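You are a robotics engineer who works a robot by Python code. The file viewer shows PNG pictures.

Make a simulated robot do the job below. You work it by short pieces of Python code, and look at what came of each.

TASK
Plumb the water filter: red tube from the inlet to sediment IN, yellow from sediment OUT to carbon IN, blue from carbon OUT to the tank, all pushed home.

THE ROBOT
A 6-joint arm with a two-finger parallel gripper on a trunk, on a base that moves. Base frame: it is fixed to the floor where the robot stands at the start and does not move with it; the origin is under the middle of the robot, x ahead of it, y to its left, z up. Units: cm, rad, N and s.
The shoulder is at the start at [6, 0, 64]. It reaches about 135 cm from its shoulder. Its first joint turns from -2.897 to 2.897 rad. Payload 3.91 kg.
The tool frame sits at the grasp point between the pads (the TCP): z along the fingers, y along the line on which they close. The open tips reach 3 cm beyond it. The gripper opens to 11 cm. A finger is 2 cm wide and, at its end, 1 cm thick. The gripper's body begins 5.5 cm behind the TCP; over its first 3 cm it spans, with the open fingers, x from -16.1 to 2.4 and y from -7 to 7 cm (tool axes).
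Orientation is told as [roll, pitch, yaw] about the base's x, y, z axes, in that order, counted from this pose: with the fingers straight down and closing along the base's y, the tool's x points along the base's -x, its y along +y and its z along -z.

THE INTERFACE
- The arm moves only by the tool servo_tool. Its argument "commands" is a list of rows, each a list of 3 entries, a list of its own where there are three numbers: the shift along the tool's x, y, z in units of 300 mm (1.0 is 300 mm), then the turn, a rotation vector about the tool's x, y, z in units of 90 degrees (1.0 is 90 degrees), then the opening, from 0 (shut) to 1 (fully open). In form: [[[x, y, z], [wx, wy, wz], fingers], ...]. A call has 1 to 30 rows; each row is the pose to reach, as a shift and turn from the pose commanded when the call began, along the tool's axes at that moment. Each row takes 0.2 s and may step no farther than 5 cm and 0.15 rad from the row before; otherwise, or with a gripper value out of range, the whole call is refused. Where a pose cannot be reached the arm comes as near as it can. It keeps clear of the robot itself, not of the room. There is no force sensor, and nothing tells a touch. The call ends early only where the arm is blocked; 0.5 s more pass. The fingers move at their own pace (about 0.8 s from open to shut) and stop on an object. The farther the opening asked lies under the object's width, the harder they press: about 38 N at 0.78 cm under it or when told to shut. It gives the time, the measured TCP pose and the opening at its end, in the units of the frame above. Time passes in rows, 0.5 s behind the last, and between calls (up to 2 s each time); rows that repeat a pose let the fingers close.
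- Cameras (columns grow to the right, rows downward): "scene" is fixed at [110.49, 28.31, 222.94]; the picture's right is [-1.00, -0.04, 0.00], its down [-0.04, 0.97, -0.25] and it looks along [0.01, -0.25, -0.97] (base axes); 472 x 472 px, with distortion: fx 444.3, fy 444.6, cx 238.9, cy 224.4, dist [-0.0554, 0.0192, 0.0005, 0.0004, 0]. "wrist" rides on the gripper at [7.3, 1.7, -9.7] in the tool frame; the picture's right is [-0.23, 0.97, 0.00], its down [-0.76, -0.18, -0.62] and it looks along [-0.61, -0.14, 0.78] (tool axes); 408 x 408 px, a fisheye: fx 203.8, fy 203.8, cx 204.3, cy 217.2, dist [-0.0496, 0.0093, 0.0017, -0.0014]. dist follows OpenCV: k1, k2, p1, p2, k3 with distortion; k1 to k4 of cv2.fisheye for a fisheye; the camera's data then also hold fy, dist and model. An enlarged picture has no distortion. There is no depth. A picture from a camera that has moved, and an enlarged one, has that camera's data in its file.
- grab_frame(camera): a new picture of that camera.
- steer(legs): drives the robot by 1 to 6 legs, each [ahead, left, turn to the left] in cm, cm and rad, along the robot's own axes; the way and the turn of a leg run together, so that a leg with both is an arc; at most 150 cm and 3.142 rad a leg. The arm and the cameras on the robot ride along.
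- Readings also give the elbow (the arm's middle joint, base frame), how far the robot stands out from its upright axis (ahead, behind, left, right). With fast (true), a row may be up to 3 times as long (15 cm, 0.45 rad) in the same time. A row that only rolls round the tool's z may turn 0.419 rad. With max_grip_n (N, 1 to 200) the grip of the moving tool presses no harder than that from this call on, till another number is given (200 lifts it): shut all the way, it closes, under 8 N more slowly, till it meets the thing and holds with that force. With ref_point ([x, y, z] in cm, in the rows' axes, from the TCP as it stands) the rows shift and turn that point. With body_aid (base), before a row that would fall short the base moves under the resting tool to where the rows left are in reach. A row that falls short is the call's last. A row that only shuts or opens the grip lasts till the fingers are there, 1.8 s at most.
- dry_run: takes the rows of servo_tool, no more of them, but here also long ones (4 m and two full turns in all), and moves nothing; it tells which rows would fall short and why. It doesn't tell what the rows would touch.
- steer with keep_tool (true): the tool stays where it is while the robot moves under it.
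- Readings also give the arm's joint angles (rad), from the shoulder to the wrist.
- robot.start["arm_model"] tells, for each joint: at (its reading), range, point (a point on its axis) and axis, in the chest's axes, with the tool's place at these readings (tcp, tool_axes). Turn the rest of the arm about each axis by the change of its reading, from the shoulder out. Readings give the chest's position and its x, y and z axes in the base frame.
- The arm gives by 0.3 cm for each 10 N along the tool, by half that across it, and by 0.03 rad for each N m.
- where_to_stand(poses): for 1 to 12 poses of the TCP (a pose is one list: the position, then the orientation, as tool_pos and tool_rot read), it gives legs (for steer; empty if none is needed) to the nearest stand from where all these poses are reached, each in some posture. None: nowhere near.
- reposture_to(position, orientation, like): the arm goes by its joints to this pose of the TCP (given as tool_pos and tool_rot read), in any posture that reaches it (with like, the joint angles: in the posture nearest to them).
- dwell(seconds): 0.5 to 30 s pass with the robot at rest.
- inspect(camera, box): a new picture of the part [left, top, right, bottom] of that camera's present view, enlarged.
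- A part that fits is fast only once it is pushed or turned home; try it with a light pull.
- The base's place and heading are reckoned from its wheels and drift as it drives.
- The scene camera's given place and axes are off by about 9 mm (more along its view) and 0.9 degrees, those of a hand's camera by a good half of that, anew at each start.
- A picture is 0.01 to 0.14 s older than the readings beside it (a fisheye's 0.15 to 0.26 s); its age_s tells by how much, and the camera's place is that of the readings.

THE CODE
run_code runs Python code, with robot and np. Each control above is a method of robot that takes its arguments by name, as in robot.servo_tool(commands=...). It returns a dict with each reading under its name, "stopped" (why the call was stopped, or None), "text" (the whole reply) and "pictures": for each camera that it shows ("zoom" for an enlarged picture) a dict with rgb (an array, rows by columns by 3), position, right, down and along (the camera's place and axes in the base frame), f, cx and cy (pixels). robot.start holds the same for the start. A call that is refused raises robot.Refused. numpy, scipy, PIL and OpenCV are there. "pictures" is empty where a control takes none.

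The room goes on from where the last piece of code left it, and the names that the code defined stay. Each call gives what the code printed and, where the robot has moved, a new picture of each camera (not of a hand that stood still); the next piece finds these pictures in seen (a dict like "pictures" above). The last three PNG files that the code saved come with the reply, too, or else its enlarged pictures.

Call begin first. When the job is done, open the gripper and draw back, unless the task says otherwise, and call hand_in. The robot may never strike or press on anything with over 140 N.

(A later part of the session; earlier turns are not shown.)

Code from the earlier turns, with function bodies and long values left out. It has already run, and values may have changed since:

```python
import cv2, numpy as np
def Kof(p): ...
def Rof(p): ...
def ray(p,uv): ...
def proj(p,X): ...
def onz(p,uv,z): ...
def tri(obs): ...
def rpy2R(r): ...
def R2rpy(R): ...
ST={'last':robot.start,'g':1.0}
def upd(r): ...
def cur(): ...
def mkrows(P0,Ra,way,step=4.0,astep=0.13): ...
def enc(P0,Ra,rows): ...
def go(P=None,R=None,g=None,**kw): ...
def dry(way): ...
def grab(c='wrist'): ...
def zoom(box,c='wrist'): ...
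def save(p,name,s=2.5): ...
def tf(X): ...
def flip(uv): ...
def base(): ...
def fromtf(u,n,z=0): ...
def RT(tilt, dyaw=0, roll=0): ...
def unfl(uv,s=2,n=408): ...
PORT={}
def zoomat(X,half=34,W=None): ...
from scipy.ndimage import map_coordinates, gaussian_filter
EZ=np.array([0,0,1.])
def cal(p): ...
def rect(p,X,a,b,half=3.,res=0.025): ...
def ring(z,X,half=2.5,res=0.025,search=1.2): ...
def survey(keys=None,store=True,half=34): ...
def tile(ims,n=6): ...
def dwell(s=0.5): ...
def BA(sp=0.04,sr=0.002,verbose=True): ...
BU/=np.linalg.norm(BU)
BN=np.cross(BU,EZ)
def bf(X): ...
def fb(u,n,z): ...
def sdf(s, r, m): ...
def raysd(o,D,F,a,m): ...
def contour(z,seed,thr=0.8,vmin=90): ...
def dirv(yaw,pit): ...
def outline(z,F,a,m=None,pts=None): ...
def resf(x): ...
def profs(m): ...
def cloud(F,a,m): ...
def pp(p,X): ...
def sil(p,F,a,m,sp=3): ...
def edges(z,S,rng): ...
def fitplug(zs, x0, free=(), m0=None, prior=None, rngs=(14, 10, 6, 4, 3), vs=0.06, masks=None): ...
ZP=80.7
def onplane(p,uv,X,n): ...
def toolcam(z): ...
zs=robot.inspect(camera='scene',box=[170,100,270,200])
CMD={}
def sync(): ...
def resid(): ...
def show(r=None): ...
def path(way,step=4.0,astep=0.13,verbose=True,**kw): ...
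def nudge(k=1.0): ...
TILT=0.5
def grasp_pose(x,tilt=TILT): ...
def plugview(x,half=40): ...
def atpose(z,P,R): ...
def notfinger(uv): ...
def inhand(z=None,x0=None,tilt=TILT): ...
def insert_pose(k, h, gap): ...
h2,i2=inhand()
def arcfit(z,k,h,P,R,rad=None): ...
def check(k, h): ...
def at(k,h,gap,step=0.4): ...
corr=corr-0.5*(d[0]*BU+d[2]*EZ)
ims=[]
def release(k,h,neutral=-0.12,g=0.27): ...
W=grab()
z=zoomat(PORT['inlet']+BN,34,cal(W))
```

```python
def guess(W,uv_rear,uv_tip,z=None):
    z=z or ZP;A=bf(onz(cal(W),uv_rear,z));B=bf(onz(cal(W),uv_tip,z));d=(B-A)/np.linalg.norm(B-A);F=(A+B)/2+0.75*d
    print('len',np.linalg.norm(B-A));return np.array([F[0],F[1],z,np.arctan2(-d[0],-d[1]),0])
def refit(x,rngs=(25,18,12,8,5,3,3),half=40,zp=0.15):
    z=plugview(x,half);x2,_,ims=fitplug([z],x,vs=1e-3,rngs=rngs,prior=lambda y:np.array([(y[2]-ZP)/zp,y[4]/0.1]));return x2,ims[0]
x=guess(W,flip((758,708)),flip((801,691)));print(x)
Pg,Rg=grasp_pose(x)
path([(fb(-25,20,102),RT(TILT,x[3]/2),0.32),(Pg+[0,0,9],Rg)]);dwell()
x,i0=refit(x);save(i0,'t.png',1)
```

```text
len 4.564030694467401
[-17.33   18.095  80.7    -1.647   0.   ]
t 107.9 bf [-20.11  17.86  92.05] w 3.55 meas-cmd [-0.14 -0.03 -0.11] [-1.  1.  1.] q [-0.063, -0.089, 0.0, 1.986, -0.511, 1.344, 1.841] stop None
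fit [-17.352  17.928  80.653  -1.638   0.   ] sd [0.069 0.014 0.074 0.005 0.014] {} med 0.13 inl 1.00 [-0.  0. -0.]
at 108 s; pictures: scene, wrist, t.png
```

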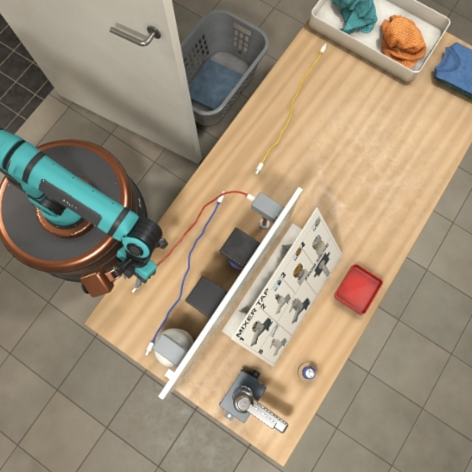

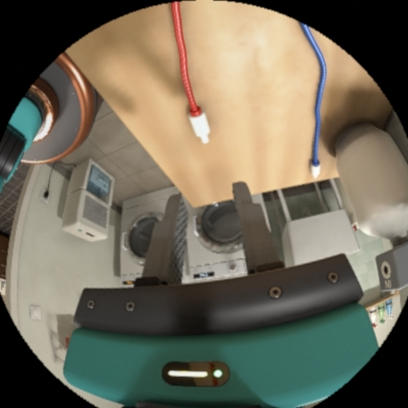

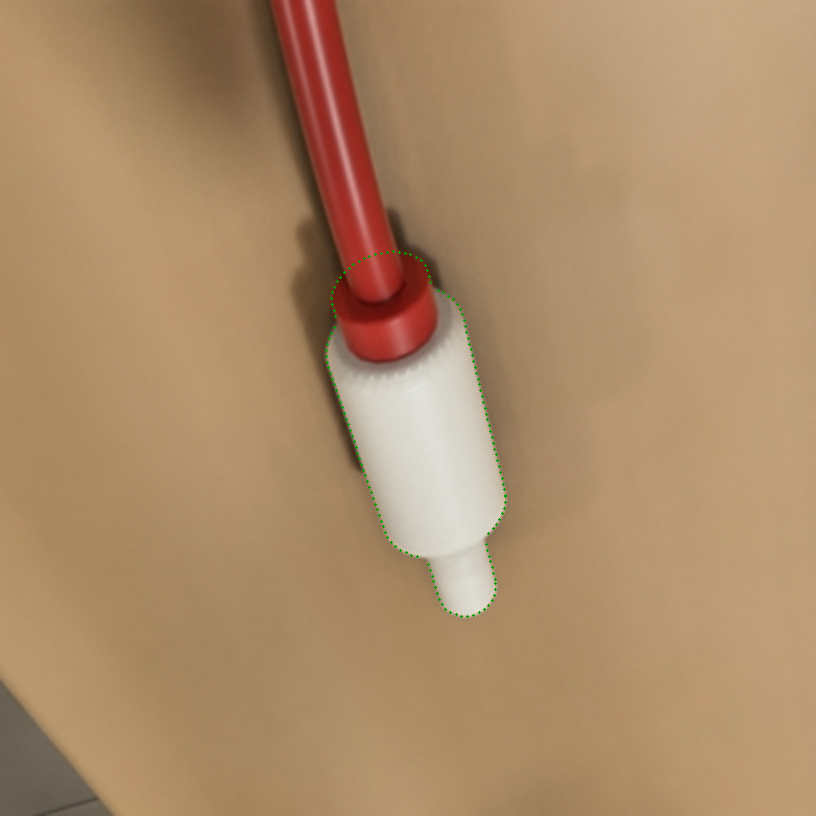

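```python
def pick(x,lift=5):
    Pg,Rg=grasp_pose(x);go(Pg+[0,0,2.5],Rg,step=3);dwell();nudge(0.6)
    x,i0=refit(x,(12,8,5,3,3))
    assert abs(x[2]-ZP)<0.3 and abs(x[4])<0.08
    Pg,Rg=grasp_pose(x);go(Pg,Rg,step=1.5);dwell()
    go(g=0.0);dwell()
    go(Pg+[0,0,lift],step=1.5);dwell()
    h,i1=inhand();save(np.hstack([i0,i1]),'t.png',1);return h
h=pick(x)
```

```text
t 109.4 bf [-19.98  17.68  85.58] w 3.55 meas-cmd [ 0.01 -0.07 -0.08] [-0.  3. -0.] q [-0.061, -0.054, 0.0, 2.073, -0.531, 1.234, 1.895] stop None
fit [-17.341  17.82   80.738  -1.638   0.006] sd [0.054 0.011 0.034 0.003 0.007] {} med 0.16 inl 1.00 [-0.  0.  0.]
t 110.6 bf [-19.98  17.55  83.13] w 3.57 meas-cmd [ 0.01 -0.09 -0.03] [-0.  2. -1.] q [-0.061, -0.035, 0.0, 2.103, -0.541, 1.19, 1.923] stop None
t 111.8 bf [-19.99  17.61  83.13] w 1.37 meas-cmd [-0.   -0.03 -0.03] [ 1.  0. -1.] q [-0.061, -0.037, 0.0, 2.105, -0.539, 1.189, 1.922] stop None
t 113.5 bf [-19.98  17.61  88.19] w 1.37 meas-cmd [ 0.01 -0.04  0.03] [ 1.  0. -1.] q [-0.059, -0.068, 0.0, 2.04, -0.522, 1.272, 1.869] stop None
fit [-0.08  -2.662 -2.404  0.003 -0.001] sd [0.022 0.09  0.044 0.006 0.008] {} med 0.18 inl 0.80 [-0.  0.  0.]
at 114 s; pictures: scene, wrist, t.png
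```

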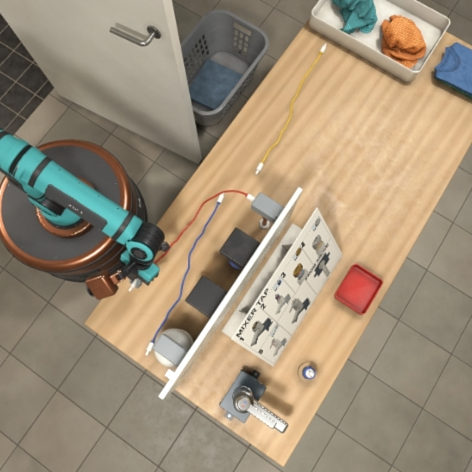

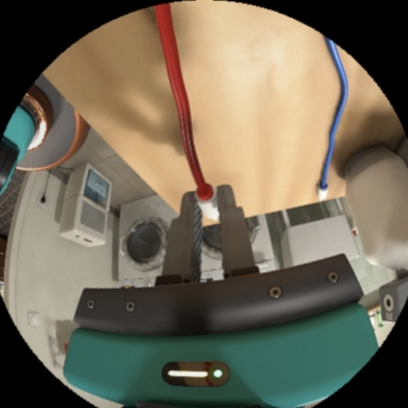

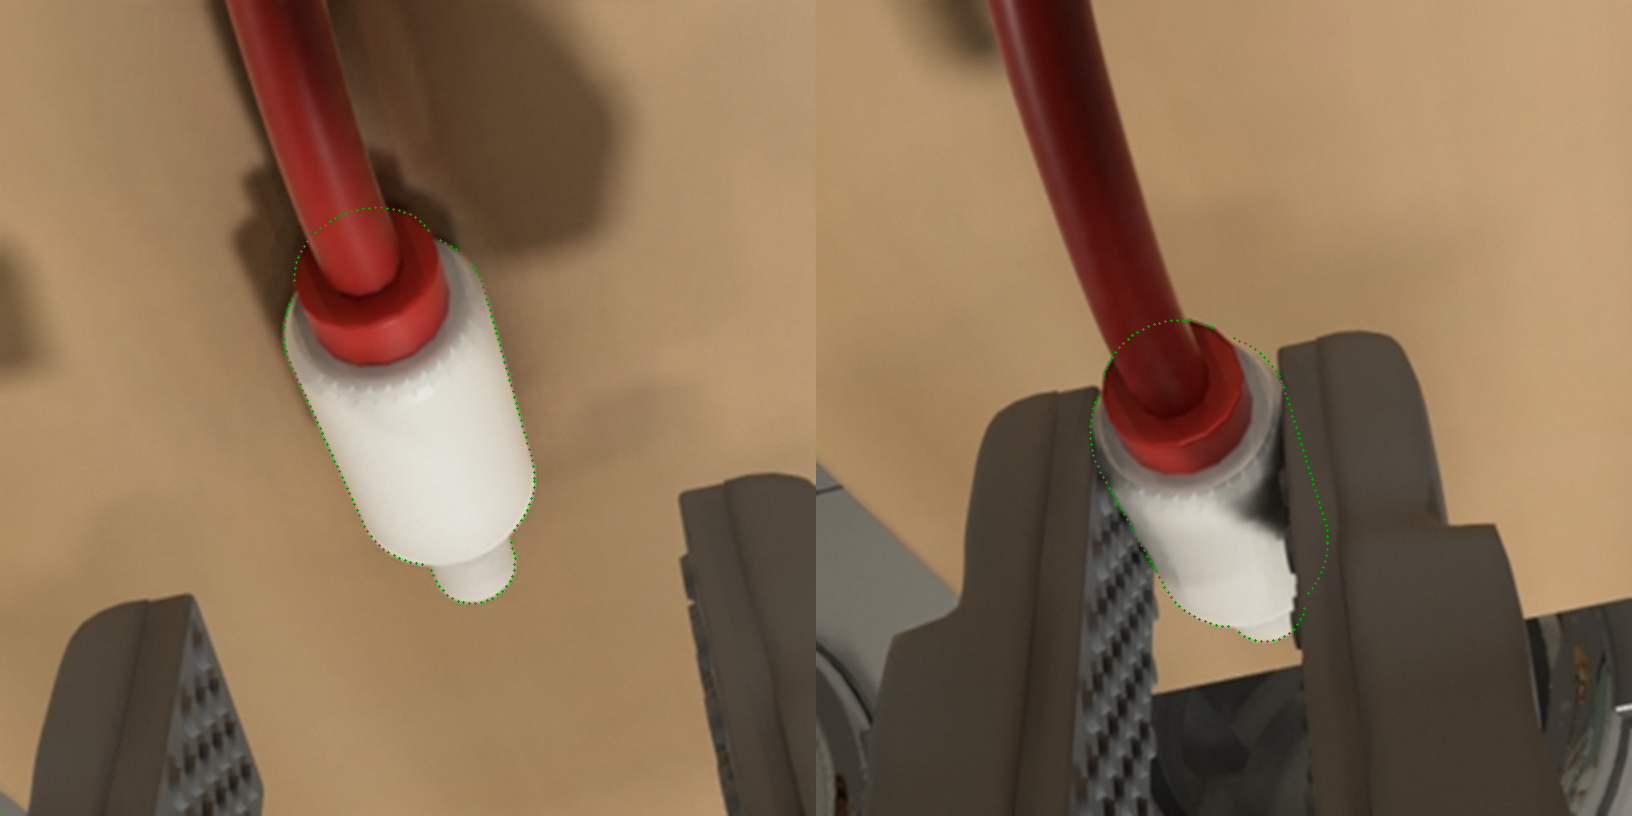

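```python
def align(k,h):
    global corr
    corr=np.zeros(3);dwell();nudge(0.5)
    h,i0=inhand(x0=h.copy())
    at(k,h,3.6,1.0);d,i1=check(k,h);assert abs(d[0])<0.5 and abs(d[2])<0.5
    corr=corr-0.7*(d[0]*BU+d[2]*EZ)
    at(k,h,2.1,0.5);d,i2=check(k,h)
    corr=corr-0.6*(d[0]*BU+d[2]*EZ)
    save(np.hstack([i0,i1,i2]),'t.png',0.8);return h,d
Pi,Ri=insert_pose('sin',h,5.6)
path([(fb(-25,17,97),RT(TILT,-1.1)),(fb(-29,13,100.8),RT(TILT,-0.2)),(Pi,Ri)],step=2.5,astep=0.1)
h,d=align('sin',h)
```

```text
t 117.9 bf [-29.01   8.34 100.59] w 1.37 meas-cmd [ 0.12  0.09 -0.1 ] [ 8. -3.  2.] q [-0.047, -0.134, 0.0, 1.873, -0.019, 0.894, 0.045] stop None
fit [-0.065 -2.676 -2.413 -0.002  0.001] sd [0.022 0.089 0.044 0.006 0.008] {} med 0.30 inl 0.84 [-0.  0.  0.]
gap cmd 3.6 t 120.0 bf [-29.18   6.21 100.68] w 1.37 meas-cmd [-0.05 -0.05 -0.02] [0. 2. 5.] q [-0.049, -0.098, 0.0, 1.834, -0.021, 0.902, 0.038] stop None
arc [0.008 0.012] n 39 med 0.15
tip-port [-0.008  1.948 -0.012]
gap cmd 2.1 t 121.8 bf [-29.21   4.7  100.72] w 1.37 meas-cmd [-0.08 -0.06  0.01] [0. 2. 5.] q [-0.047, -0.072, 0.0, 1.808, -0.019, 0.904, 0.037] stop None
arc [ 0.016 -0.042] n 35 med 0.16
tip-port [-0.011  0.444  0.05 ]
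at 122 s; pictures: scene, wrist, t.png
```

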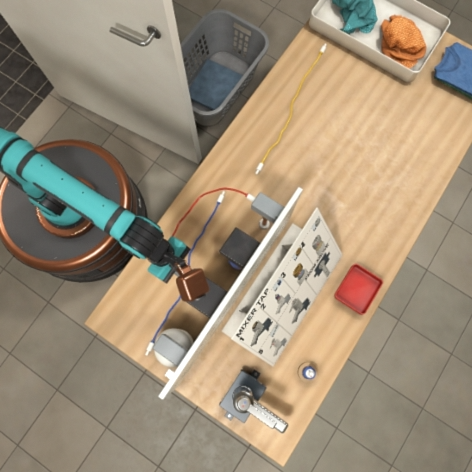

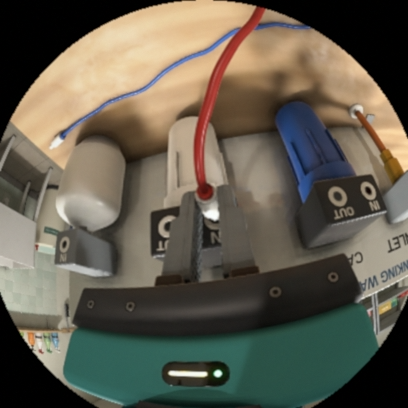

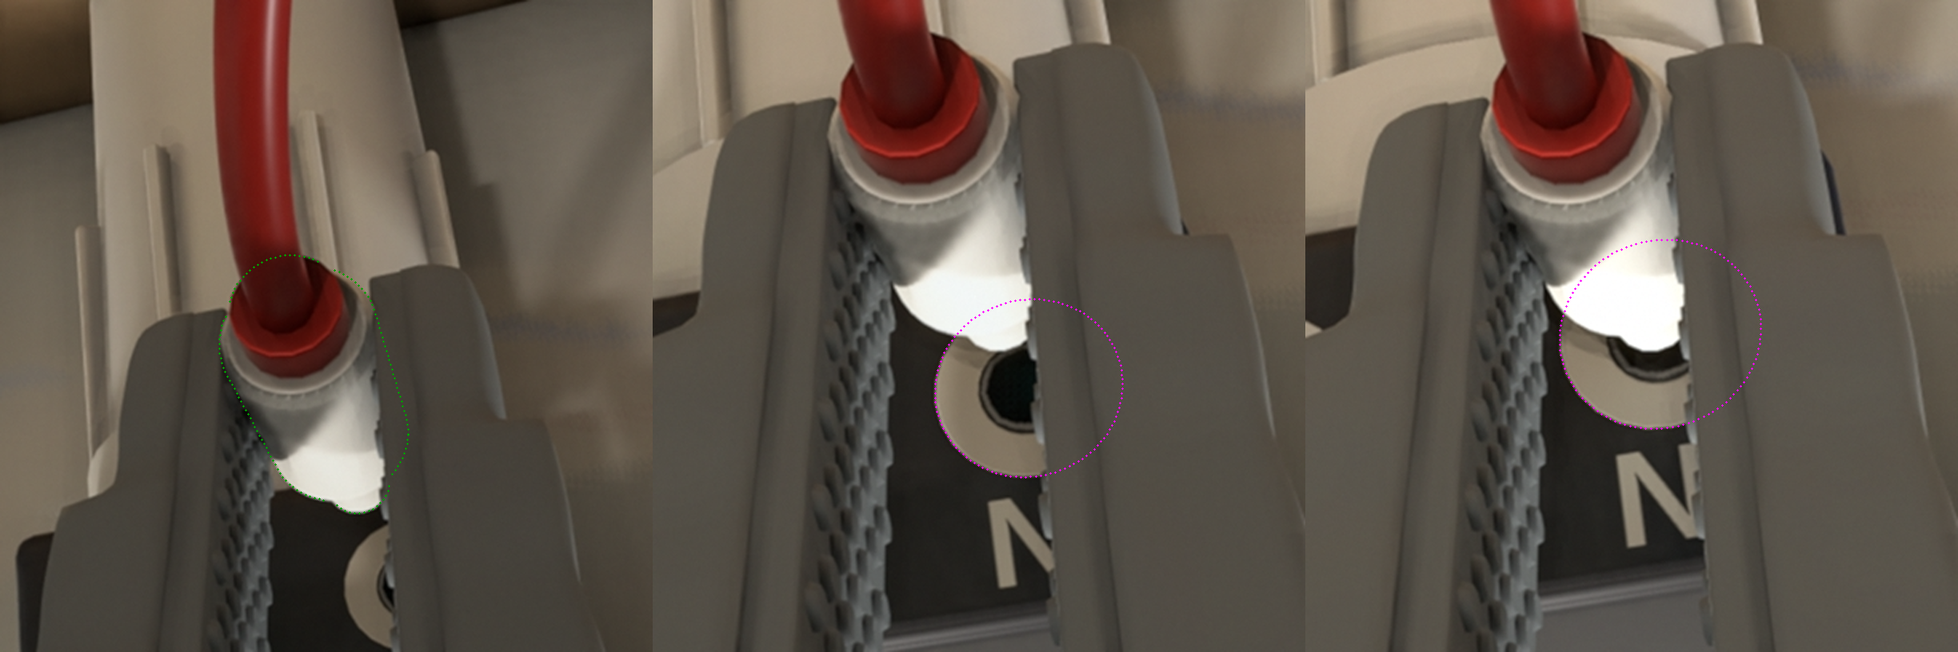

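```python
def push(k,h):
    at(k,h,0.8,0.3);assert resid()[0][1]<0.3,'blocked early'
    ims=[]
    for g in (0.1,-0.45,0.15):
        at(k,h,g,0.2);d,i=check(k,h);ims.append(i)
    save(np.hstack(ims),'t.png',0.8)
push('sin',h)
```

```text
gap cmd 0.8 t 123.7 bf [-29.16   3.44 100.7 ] w 1.37 meas-cmd [-0.04 -0.02  0.02] [-6.  4.  3.] q [-0.047, -0.049, 0.0, 1.784, -0.021, 0.911, 0.037] stop None
gap cmd 0.1 t 125.2 bf [-29.18   2.98 100.72] w 1.37 meas-cmd [-0.06  0.22  0.04] [-15.   3.   4.] q [-0.045, -0.038, 0.0, 1.772, -0.019, 0.92, 0.035] stop None
arc [-0.017  0.005] n 20 med 0.12
tip-port [ 0.029 -1.279 -0.026]
gap cmd -0.45 t 126.6 bf [-29.11   2.55 100.68] w 1.37 meas-cmd [ 0.    0.34 -0.  ] [-15.   3.   4.] q [-0.045, -0.03, 0.0, 1.765, -0.019, 0.92, 0.035] stop None
arc [-0.007 -0.017] n 15 med 0.16
tip-port [ 0.019 -1.709 -0.004]
gap cmd 0.15 t 127.8 bf [-29.2    2.43 100.7 ] w 1.37 meas-cmd [-0.08 -0.38  0.02] [4. 4. 1.] q [-0.047, -0.038, 0.0, 1.775, -0.021, 0.899, 0.038] stop None
arc [-0.03   0.056] n 16 med 0.20
tip-port [ 0.043 -1.834 -0.078]
at 128 s; pictures: scene, wrist, t.png
```

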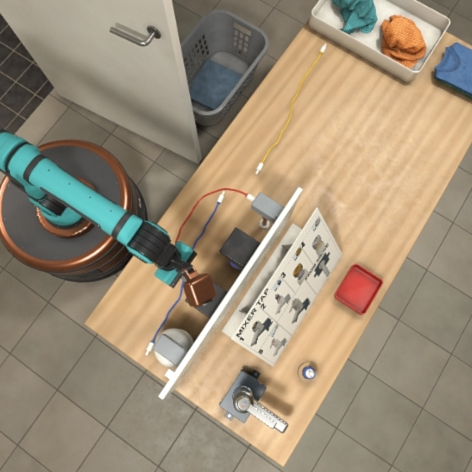

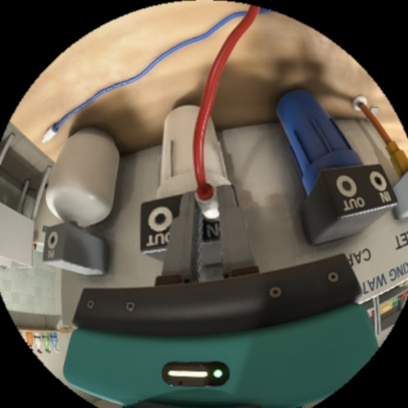

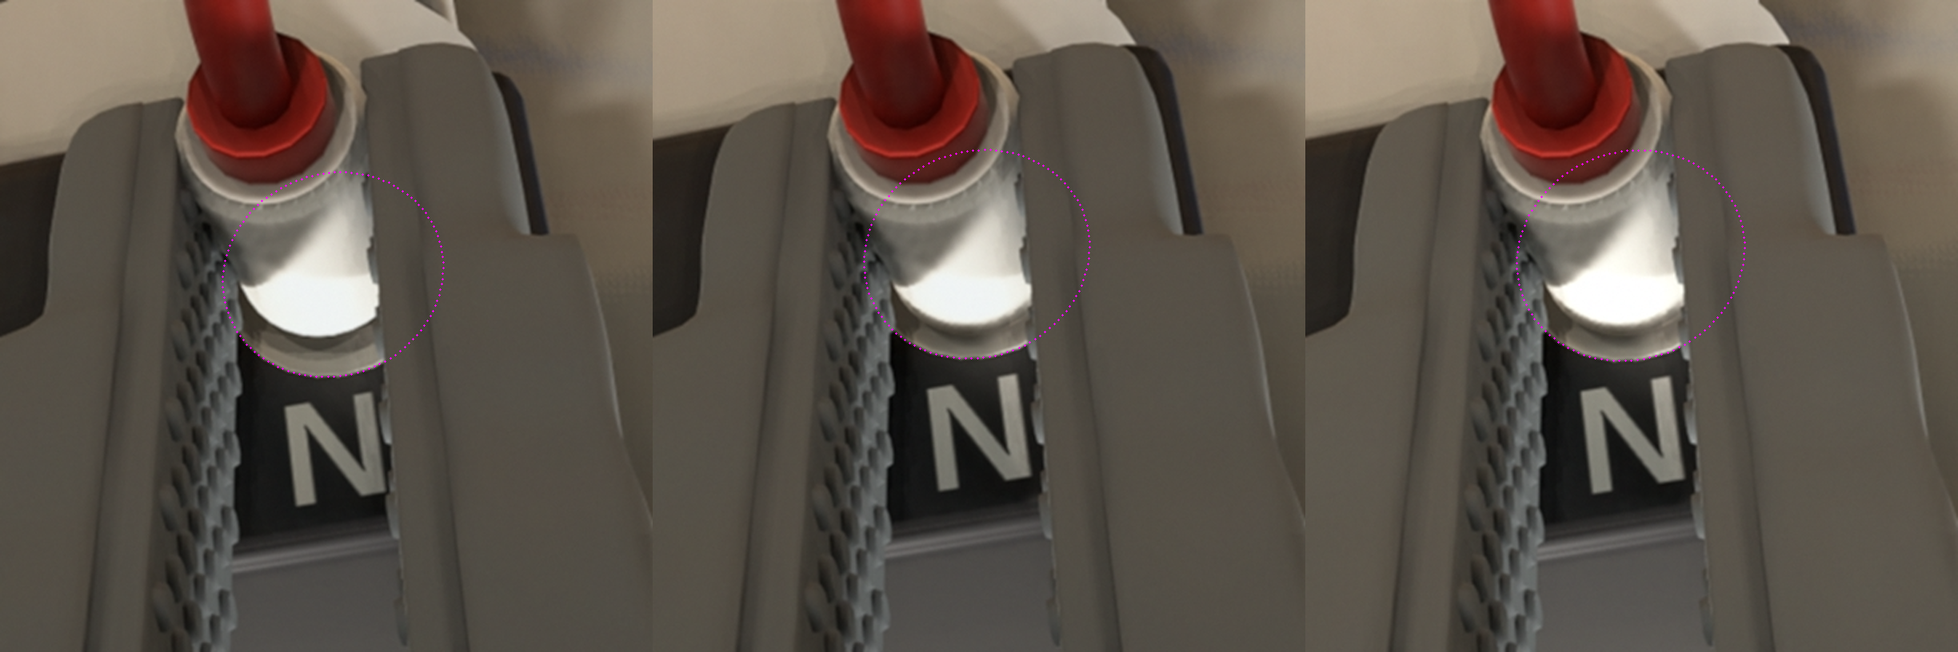

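```python
release('sin',h,-0.17)
go(fb(-45,22,112),RT(0.3),0.32);dwell()
Wa=grab();save(Wa['rgb'][::-1,::-1].copy(),'w1.png')
go(fb(-72,20,106),RT(0.3,-0.4));dwell()
Wb=grab();save(Wb['rgb'][::-1,::-1].copy(),'w2.png')
```

```text
gap cmd -0.17 t 128.8 bf [-29.19   2.41 100.73] w 1.37 meas-cmd [-0.07 -0.08  0.05] [-4.  1.  4.] q [-0.045, -0.033, 0.0, 1.77, -0.019, 0.908, 0.035] stop None
t 129.4 bf [-29.16   2.49 100.73] w 2.95 meas-cmd [-0.04  0.01  0.05] [ 2. -4.  7.] q [-0.044, -0.035, 0.0, 1.77, -0.014, 0.902, 0.031] stop None
t 131.7 bf [-29.12   7.53 107.7 ] w 2.95 meas-cmd [0.   0.04 0.02] [ 3. -3.  4.] q [-0.047, -0.122, 0.0, 1.731, -0.014, 1.026, 0.033] stop None
t 133.5 bf [-45.03  21.94 112.08] w 3.56 meas-cmd [-0.03 -0.06  0.08] [ 1.  1. -4.] q [-0.415, -0.229, 0.0, 1.717, -0.12, 1.372, 0.414] stop None
t 136.6 bf [-71.86  19.88 105.97] w 3.56 meas-cmd [ 0.14 -0.12 -0.03] [ 0. -1.  4.] q [-0.827, 0.08, 0.0, 1.518, -0.283, 1.435, 1.236] stop None
at 137 s; pictures: scene, wrist, w1.png, w2.png
```

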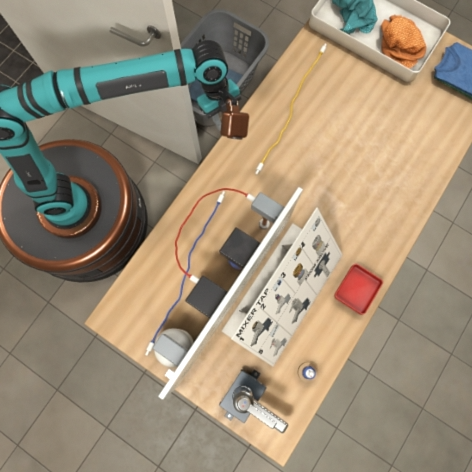

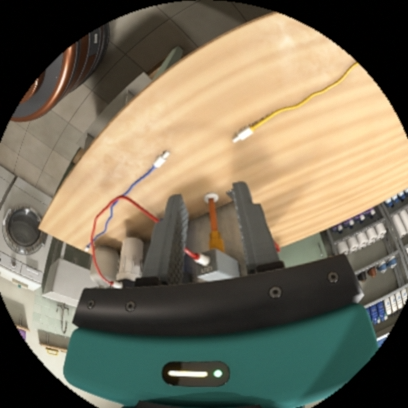

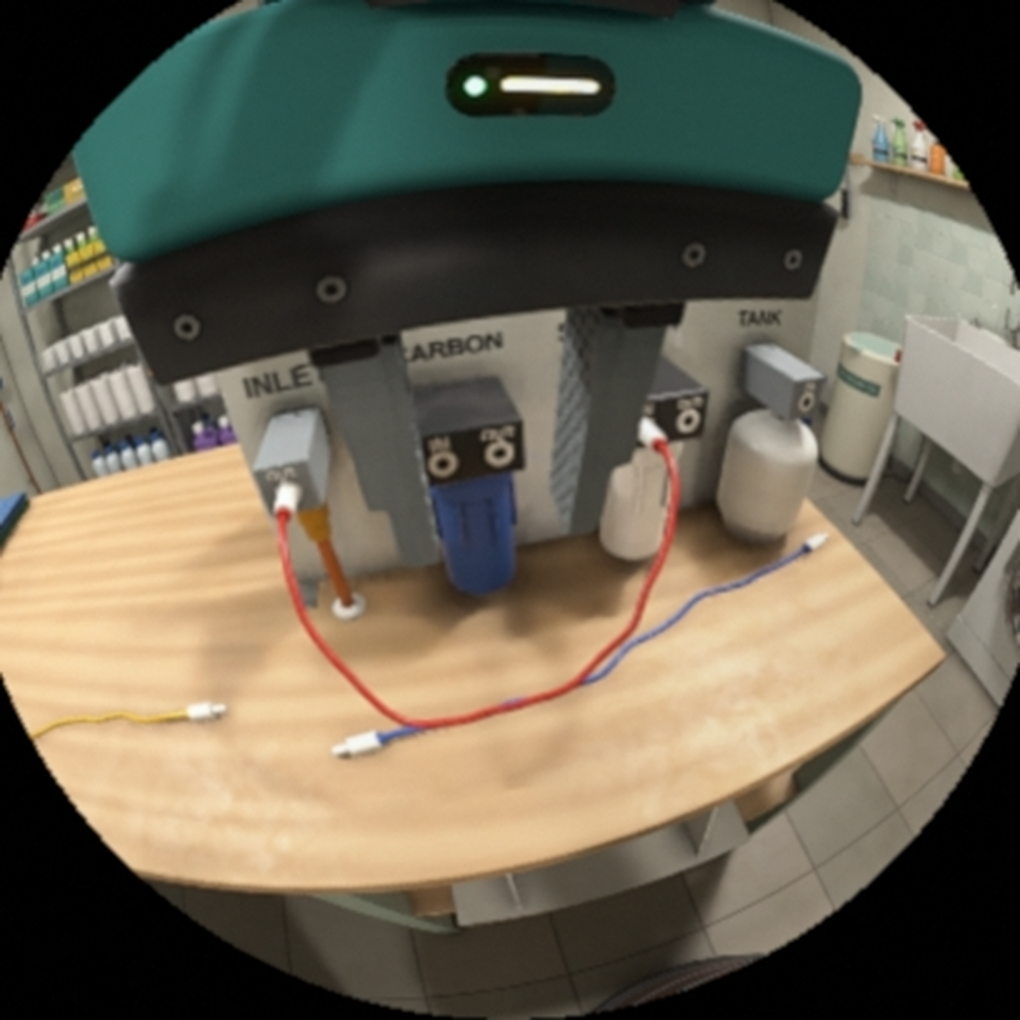

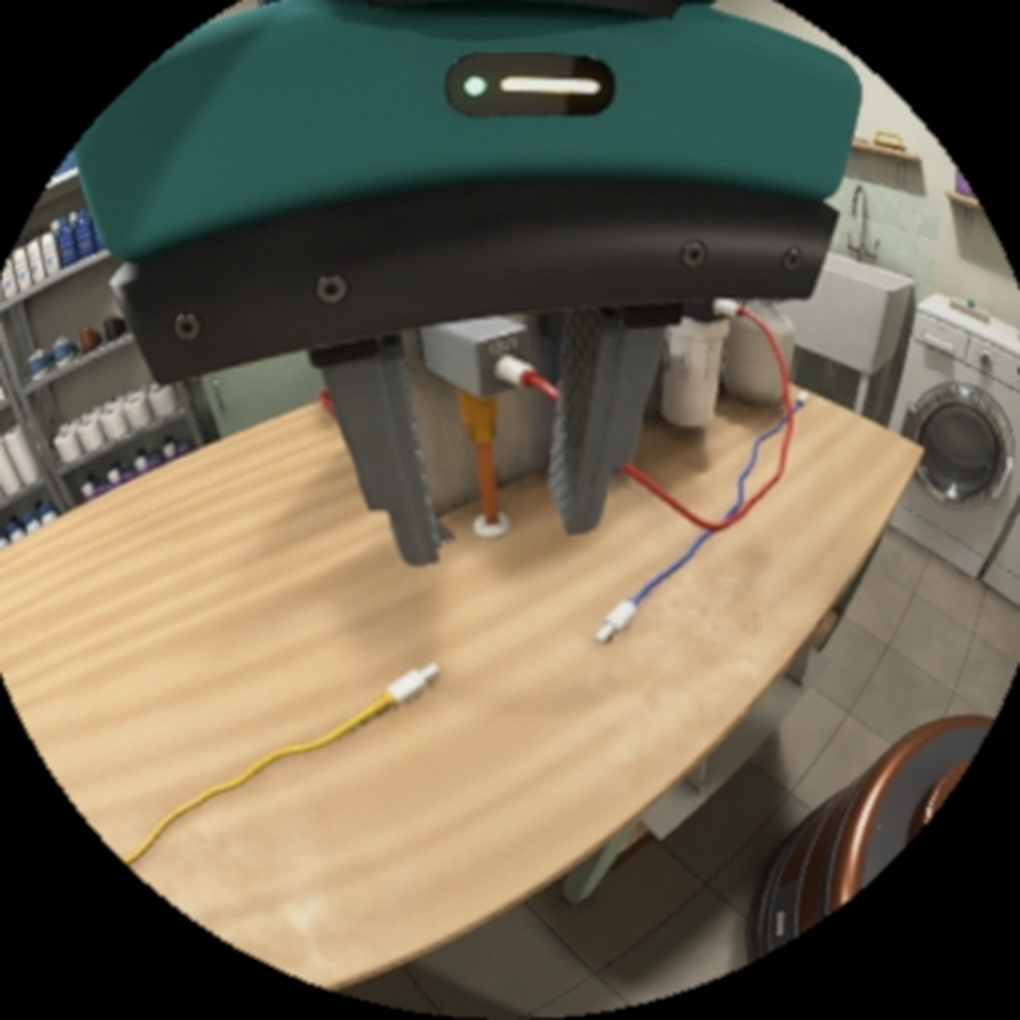

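```python
def tubemask(p,c):
    im=p['rgb'].astype(float)+1;r,g,b=im[...,0],im[...,1],im[...,2]
    return {'red':(g/r<0.45)&(b/r<0.45)&(r>90)&(abs(g-b)<22),'blue':(b/r>1.3)&(b>80),'yellow':(b/r<0.42)&(g/r>0.68)&(r>120)}[c]
def epi(pa,uv,pb,c,zr=(79.9,101)):
    M=gaussian_filter(tubemask(pb,c).astype(float),1.0);zs=np.arange(*zr,0.1);X=np.array([onz(cal(pa),uv,z) for z in zs]);q=proj(cal(pb),X)
    s=map_coordinates(M,[q[:,1],q[:,0]],order=1);return bf(X[s.argmax()]),s.max()
for uv in ((288,570),(310,628),(360,688),(410,723),(470,715),(540,697),(585,672),(635,625),(662,550),(675,490)): print('red',*epi(Wa,flip(uv),Wb,'red'))
for uv in ((385,737),(600,678),(640,640),(700,598),(750,580),(805,548),(826,537)): print('blue',bf(onz(cal(Wa),flip(uv),80.3)))
for uv in ((190,714),(120,717),(40,733)): print('yel',bf(onz(cal(Wa),flip(uv),80.3)))
for uv in ((945,657),(800,770),(560,868),(300,893)): print('edge',bf(onz(cal(Wa),flip(uv),79.9)))
x=guess(Wb,flip((388,698)),flip((438,667)));print(x)
Pg,Rg=grasp_pose(x)
path([(Pg+[0,0,20]+4*BN-2*BU,Rg),(Pg+[0,0,9]-2*BU,Rg)]);dwell()
x,i0=refit(x);save(i0,'t.png',1)
```

```text
red [-66.    -12.105  79.9  ] 0.0
red [-56.607  10.855  94.6  ] 0.05343307983953286
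red [-54.149  13.99   91.5  ] 0.07194488236977946
red [-51.511  15.891  89.2  ] 0.18416568930582766
red [-47.553  15.305  87.8  ] 0.16138223018908968
red [-41.556  10.85   80.3  ] 0.22916446857485379
red [-36.947   9.244  79.9  ] 7.870794409142903e-07
red [-30.562   5.611  79.9  ] 0.0
red [-23.358  -3.25   79.9  ] 0.0
red [-16.518 -12.942  79.9  ] 0.0
blue [-55.229  11.897  80.3  ]
blue [-36.     10.533  80.3  ]
blue [-30.985   7.75   80.3  ]
blue [-22.958   5.066  80.3  ]
blue [-16.34    4.943  80.3  ]
blue [-6.544  3.34  80.3  ]
blue [-2.3    2.902 80.3  ]
yel [-75.702   7.717  80.3  ]
yel [-85.693   8.11   80.3  ]
yel [-99.691  11.147  80.3  ]
edge [ 0.475 25.239 79.9  ]
edge [-23.201  26.296  79.9  ]
edge [-44.156  26.312  79.9  ]
edge [-63.918  25.772  79.9  ]
len 4.601081964769227
[-72.422   7.245  80.7    -1.497   0.   ]
t 140.4 bf [-77.03   7.41  91.88] w 3.56 meas-cmd [ 0.03 -0.03 -0.28] [2. 3. 1.] q [-0.782, 0.464, 0.0, 1.272, -0.387, 1.726, 2.267] stop None
fit [-72.647   7.293  80.62   -1.454   0.007] sd [0.086 0.009 0.081 0.005 0.014] {} med 0.21 inl 0.98 [ 0.  0. -0.]
at 141 s; pictures: scene, wrist, t.png
```

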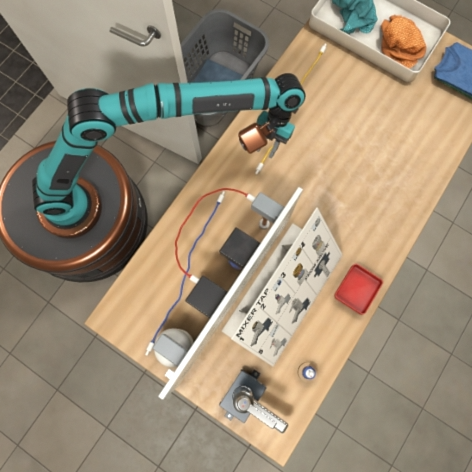

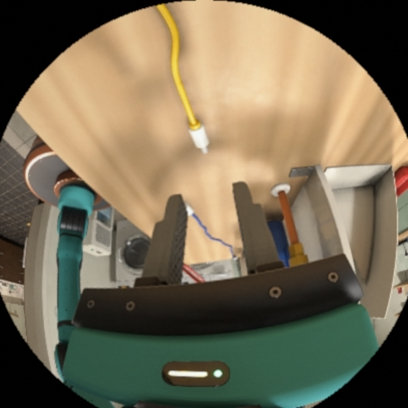

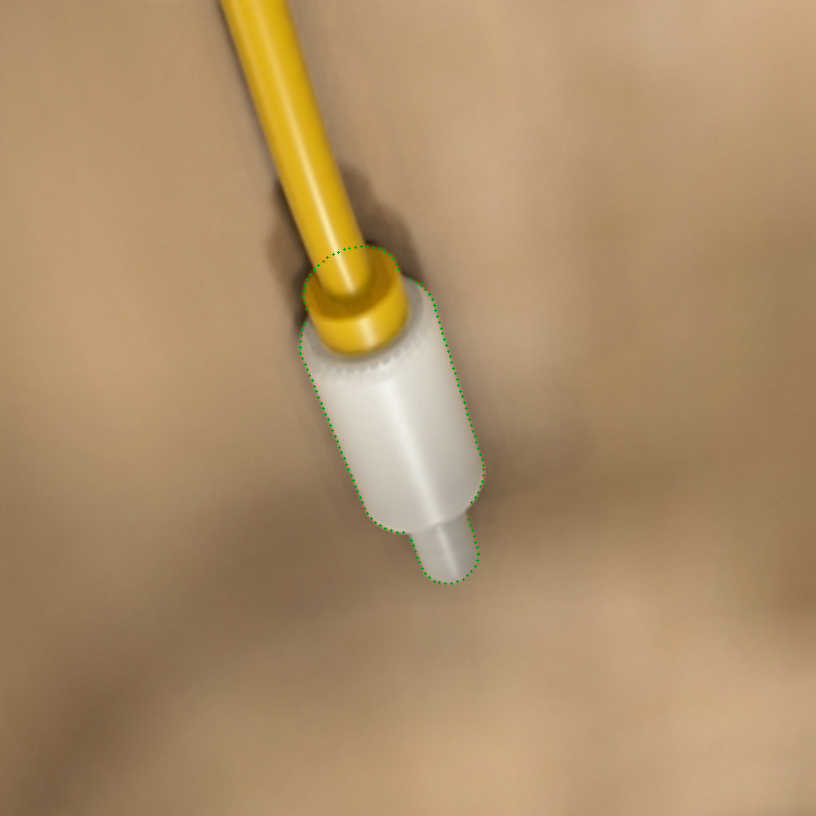

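```python
Sn=seen['scene']
off=np.mean([np.array([-57.3,11.9,80.7])-bf(onz(Sn,(221,197),80.7)),np.array([-73.4,7.4,80.7])-bf(onz(Sn,(259.5,168.5),80.7))],0);print('scene offset',off)
door=bf(onz(Sn,(199,163),0))+off;print('door',door)
def doorgap():
    e=bf(ST['last']['elbow'])[:2];P,R=cur();w=bf(P-20.5*R[:,2])[:2];t=np.clip((door[:2]-e)@(w-e)/((w-e)@(w-e)),0,1);return np.linalg.norm(e+t*(w-e)-door[:2])
print('elbow',bf(ST['last']['elbow']),'gap',doorgap())
assert doorgap()>18
h=pick(x)
```

```text
scene offset [2.164 1.946 0.   ]
door [-87.551  50.136   0.   ]
elbow [-48.426  47.835 114.97 ] gap 29.688488517591235
t 142.1 bf [-75.44   7.75  85.77] w 3.56 meas-cmd [-0.16  0.15  0.11] [-1.  6. -3.] q [-0.771, 0.452, 0.0, 1.408, -0.398, 1.597, 2.271] stop None
fit [-72.686   7.256  80.743  -1.458   0.002] sd [0.057 0.006 0.036 0.003 0.007] {} med 0.20 inl 0.95 [-0.  0.  0.]
t 143.4 bf [-75.2    7.46  83.09] w 3.56 meas-cmd [ 0.12 -0.09 -0.07] [-1. -5. -0.] q [-0.768, 0.459, 0.0, 1.442, -0.393, 1.55, 2.285] stop None
t 144.5 bf [-75.27   7.37  83.15] w 1.34 meas-cmd [ 0.05 -0.19 -0.01] [-1. -5.  2.] q [-0.768, 0.461, 0.0, 1.44, -0.393, 1.55, 2.283] stop None
t 146.3 bf [-75.15   7.51  88.18] w 1.34 meas-cmd [ 0.16 -0.05  0.02] [-1. -5.  2.] q [-0.768, 0.442, 0.0, 1.377, -0.393, 1.627, 2.251] stop None
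fit [-0.058 -2.648 -2.339 -0.007  0.019] sd [0.026 0.091 0.046 0.008 0.01 ] {} med 0.50 inl 0.78 [ 0. -0.  0.]
at 147 s; pictures: scene, wrist, t.png
```

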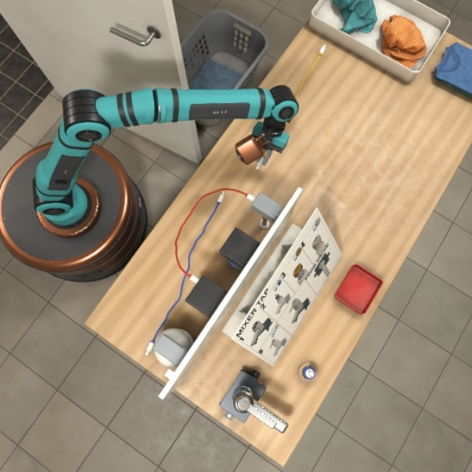

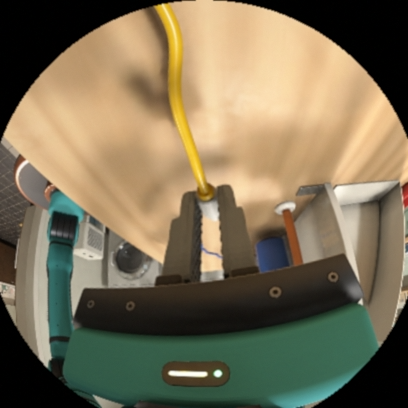

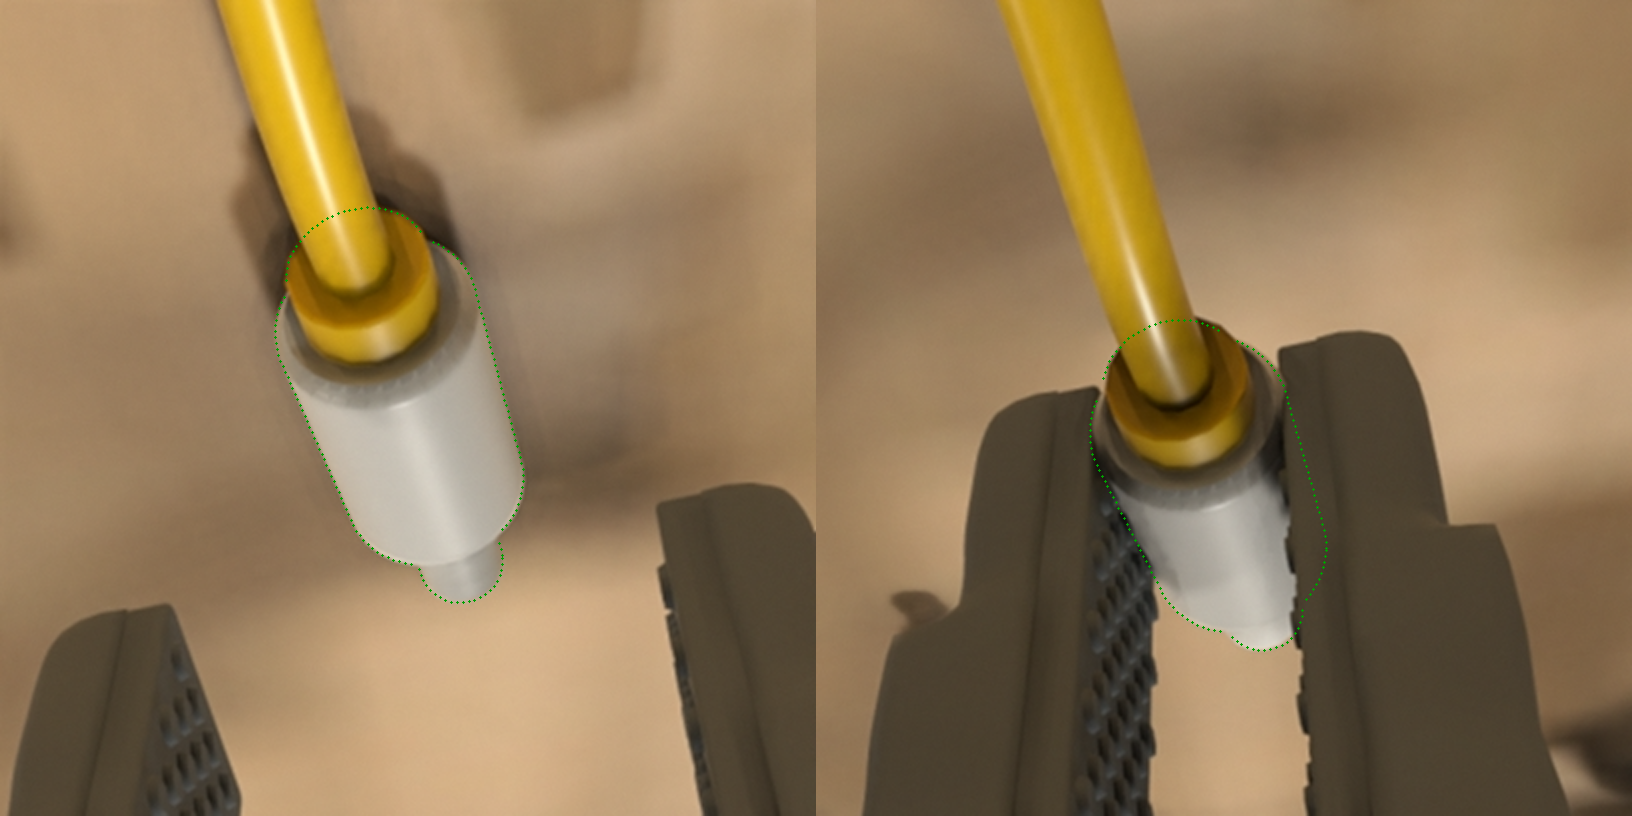

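```python
way=[(fb(-75,14,105),RT(TILT,-1.46)),(fb(-62,21,122),RT(TILT,-1.46)),(fb(-48,21,136),RT(0.7,-1.46))]
dry(way+[(fb(-35,20,141),RT(0.8,0)),(fb(-20,17,141),RT(0.8,1.4))])
path(way,step=2.5,astep=0.1);dwell(1)
print(doorgap())
zs=zoom([120,60,330,270],'scene');save(zs,'z.png',2)
```

```text
would fall short: row 2, 3, 4, 5 (row 2: joint 5 at its end (1 is at the shoulder); short by 6.8 cm and 0.017 rad; no clear posture reaches the last pose from here; it does with the base 0.0 cm ahead and -10.0 to the left; it does with the tool turned by [0.122, 0.14, -0.192] rad about the base axes; with body_aid the robot looks for a place from which the rows are in reach)
STOP t: 150.5
tool_pos: [122.82, -27.23, 116.95]
tool_rot: [0.009, -0.492, 1.151]
width: 1.33
joint angles: [-0.78, 0.185, 0.0, 1.215, -0.433, 2.009, 2.094]
elbow: [171.1, -23.67, 121.16]
out of reach, approached as far as the arm can: row 16 (row 16: joint 5 at its end (1 is at the shoulder); short by 2.1 cm and 0.0 rad)
joints allow a turn about the tool's z of: [0.175, -4.363]
robot x, y, heading: [191.36, -23.23, 2.599]
stands out: [62.2, 30.5, 55.1, 30.5]
chest position: [185.98, -20.04, 64.01]
chest axes: [[-0.8564, 0.5163, -0.0029], [-0.5163, -0.8564, -0.0019], [-0.0035, -0.0001, 1.0]]
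t 150.5 bf [-65.39  18.86 116.95] w 1.33 meas-cmd [-17.39  -2.14 -19.05] [ -16. -208.    5.] q [-0.78, 0.185, 0.0, 1.215, -0.433, 2.009, 2.094] stop None
Traceback (most recent call last):
  File "code34", line 4, in <module>
    path(way,step=2.5,astep=0.1);dwell(1)
    ~~~~^^^^^^^^^^^^^^^^^^^^^^^^
  File "code19", line 19, in path
    print('STOP',r['text']);show(r);sync();raise RuntimeError('stopped')
                                           ^^^^^^^^^^^^^^^^^^^^^^^^^^^^^
RuntimeError: stopped
at 151 s; pictures: scene, wrist
```

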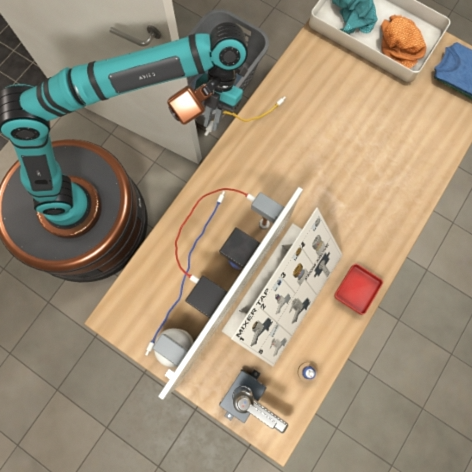

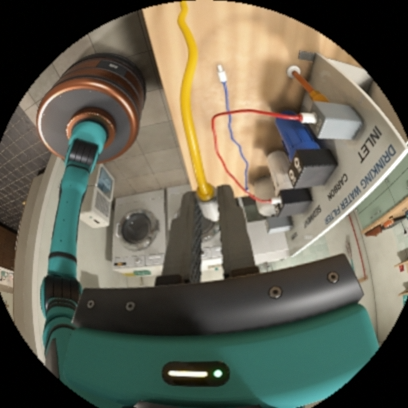

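```python
way=[(fb(-60,18,122),RT(0.6,-0.6)),(fb(-50,15,134),RT(0.7,0.0)),(fb(-40,14,141),RT(0.8,0.4))]
r=dry(way+[(fb(-20,15,141),RT(0.8,0.9))])
r=dry(way+[(fb(-20,16,141),RT(0.8,1.3)),(fb(-25,16,125),RT(0.6,1.3)),(fb(-38,16,110),RT(0.5,1.0))])
```

```text
every row is in reach
would fall short: row 4 (row 4: joint 5 at its end (1 is at the shoulder); short by 0.6 cm and 0.035 rad; another posture of the arm reaches the last pose; with body_aid the robot looks for a place from which the rows are in reach)
at 151 s; pictures: scene, wrist
```

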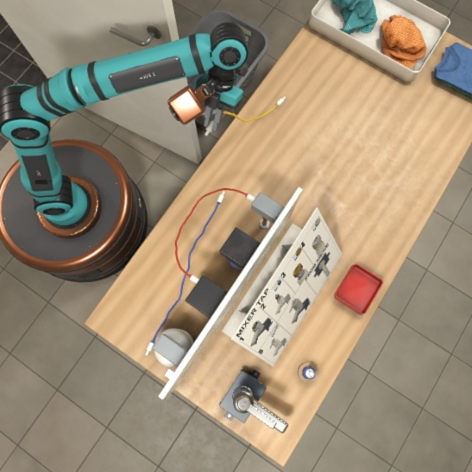

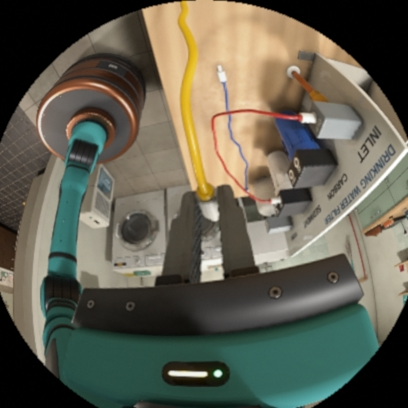

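```python
path(way[:2],step=2.0,astep=0.08);dwell(1)
zs=zoom([100,40,330,270],'scene');save(zs,'z.png',2)
```

```text
t 155.8 bf [-50.02  15.   134.06] w 1.34 meas-cmd [-0.02 -0.    0.06] [2. 2. 2.] q [-0.515, -0.094, 0.0, 1.248, -0.325, 1.36, 0.466] stop None
at 157 s; pictures: scene, wrist, z.png
```

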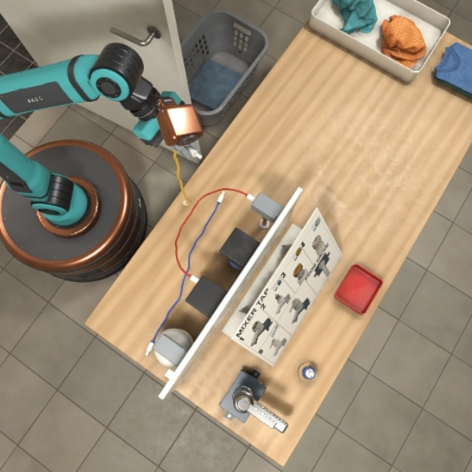

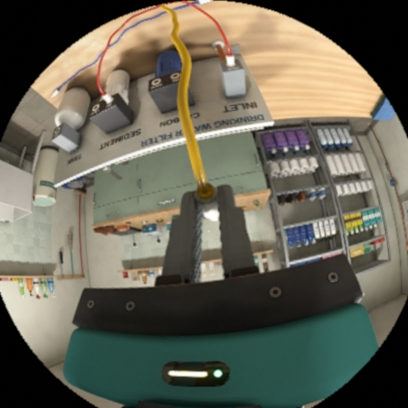

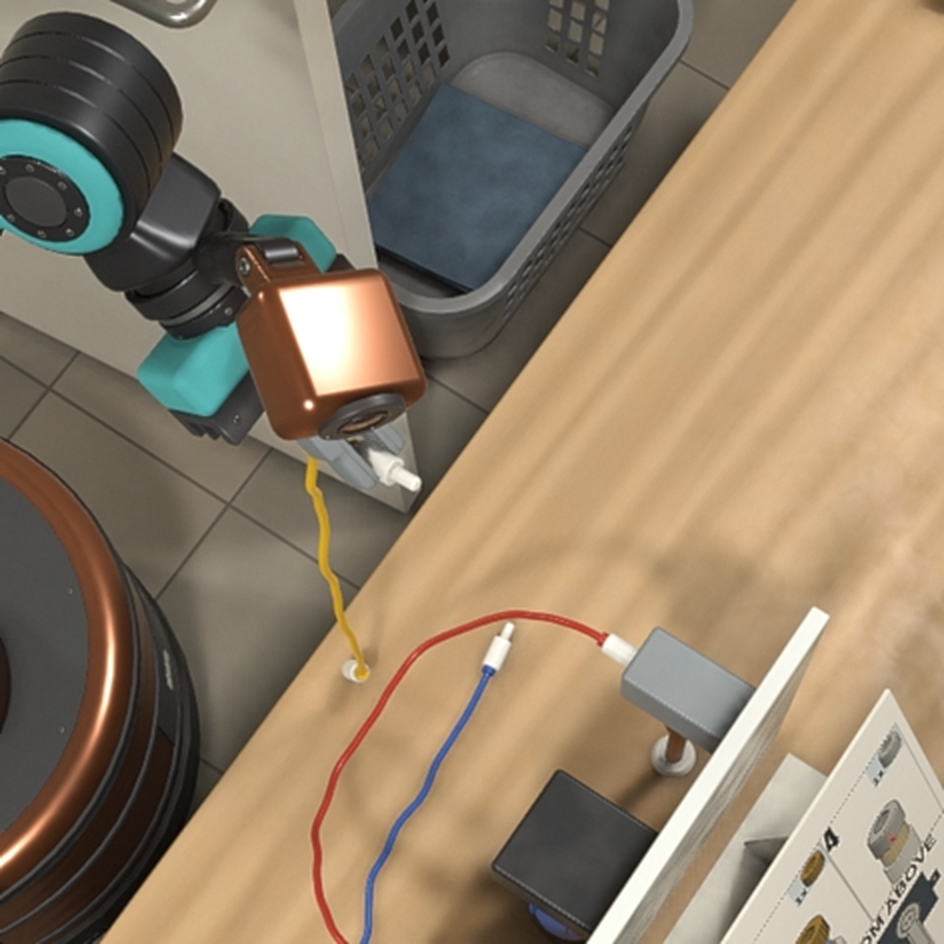

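```python
for z_ in (80,83,86): print(bf(onz(zs,(177,335),z_))+off)
print(bf(onz(zs,(204,241),131.8))+off)
way=[(fb(-44,15.5,138),RT(0.7,0.0)),(fb(-28,15,138),RT(0.7,0.3)),(fb(-13,13,138),RT(0.7,0.7))]
r=dry(way);assert 'every' in r['text']
path(way,step=1.5,astep=0.08);dwell(2)
zs=zoom([40,170,240,370],'scene');save(zs,'z.png',2)
```

```text
[-49.495  21.498  80.   ]
[-48.908  20.671  83.   ]
[-48.322  19.843  86.   ]
[-49.812  10.817 131.8  ]
every row is in reach
t 164.7 bf [-13.22  12.85 138.1 ] w 1.33 meas-cmd [-0.22 -0.15  0.1 ] [-5. -2.  1.] q [0.438, 0.03, 0.0, 1.03, 0.637, 1.721, -0.934] stop None
at 167 s; pictures: scene, wrist, z.png
```

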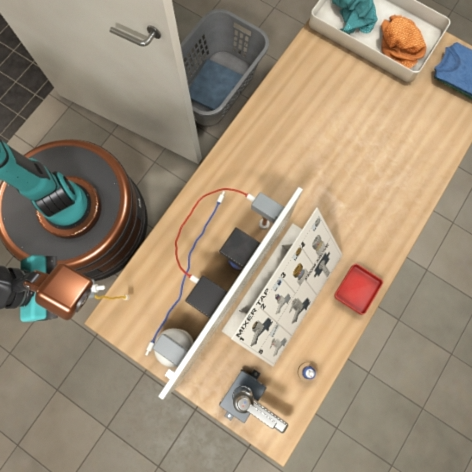

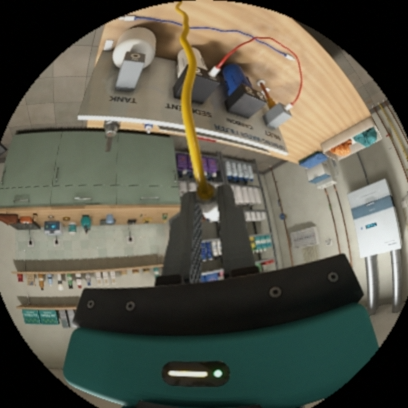

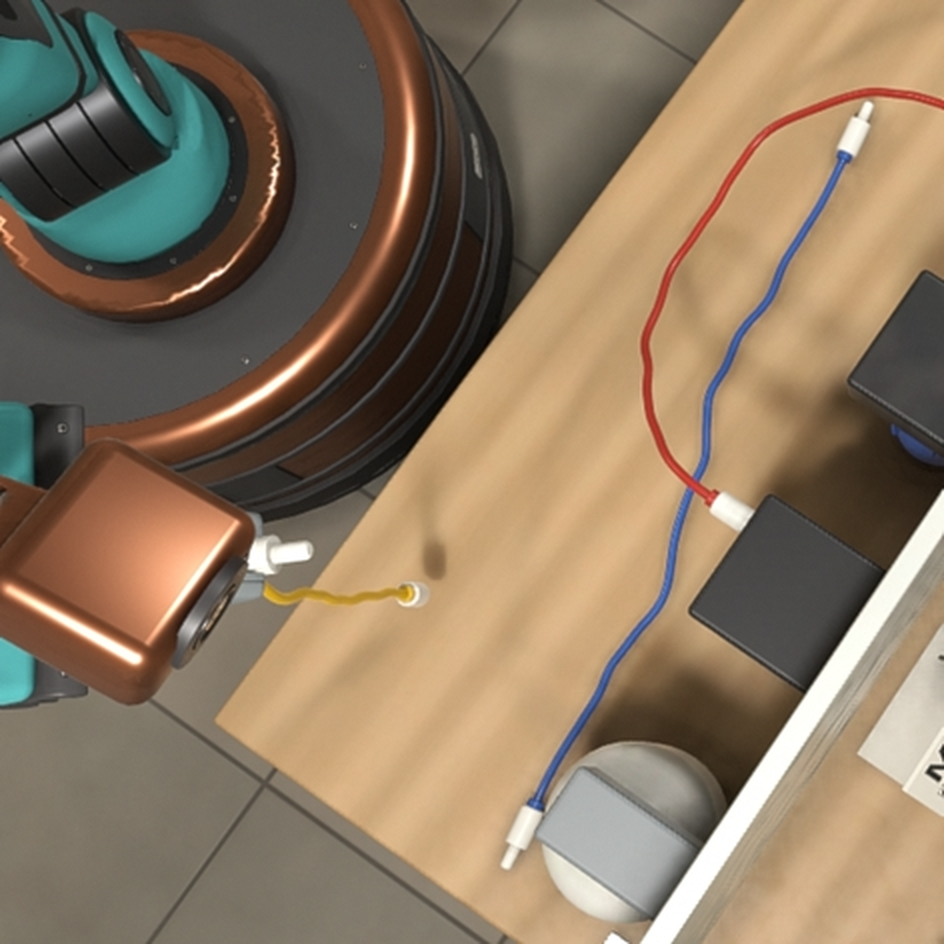

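```python
off2=np.array([-4.6,3.15,80.7])-bf(onz(zs,(261,414),80.7));print(off2)
for z_ in (82,85,88): print(bf(onz(zs,(207,297),z_))+off2)
way=[(fb(-11,12,135),RT(0.7,0.7)),(fb(-13,12,132),RT(0.7,0.8)),(fb(-22,12,127),RT(0.6,0.9))]
r=dry(way);assert 'every' in r['text']
path(way,step=1.0,astep=0.08);dwell(1)
zs=zoom([40,170,240,370],'scene');save(zs,'z.png',2)
```

```text
[2.36 0.91 0.  ]
[-13.211  18.012  82.   ]
[-13.384  17.225  85.   ]
[-13.558  16.438  88.   ]
every row is in reach
t 173.6 bf [-22.1   11.85 126.86] w 1.33 meas-cmd [-0.1  -0.15 -0.14] [-1. -2.  4.] q [0.26, -0.052, 0.0, 1.323, 0.552, 1.607, -1.08] stop None
at 175 s; pictures: scene, wrist, z.png
```

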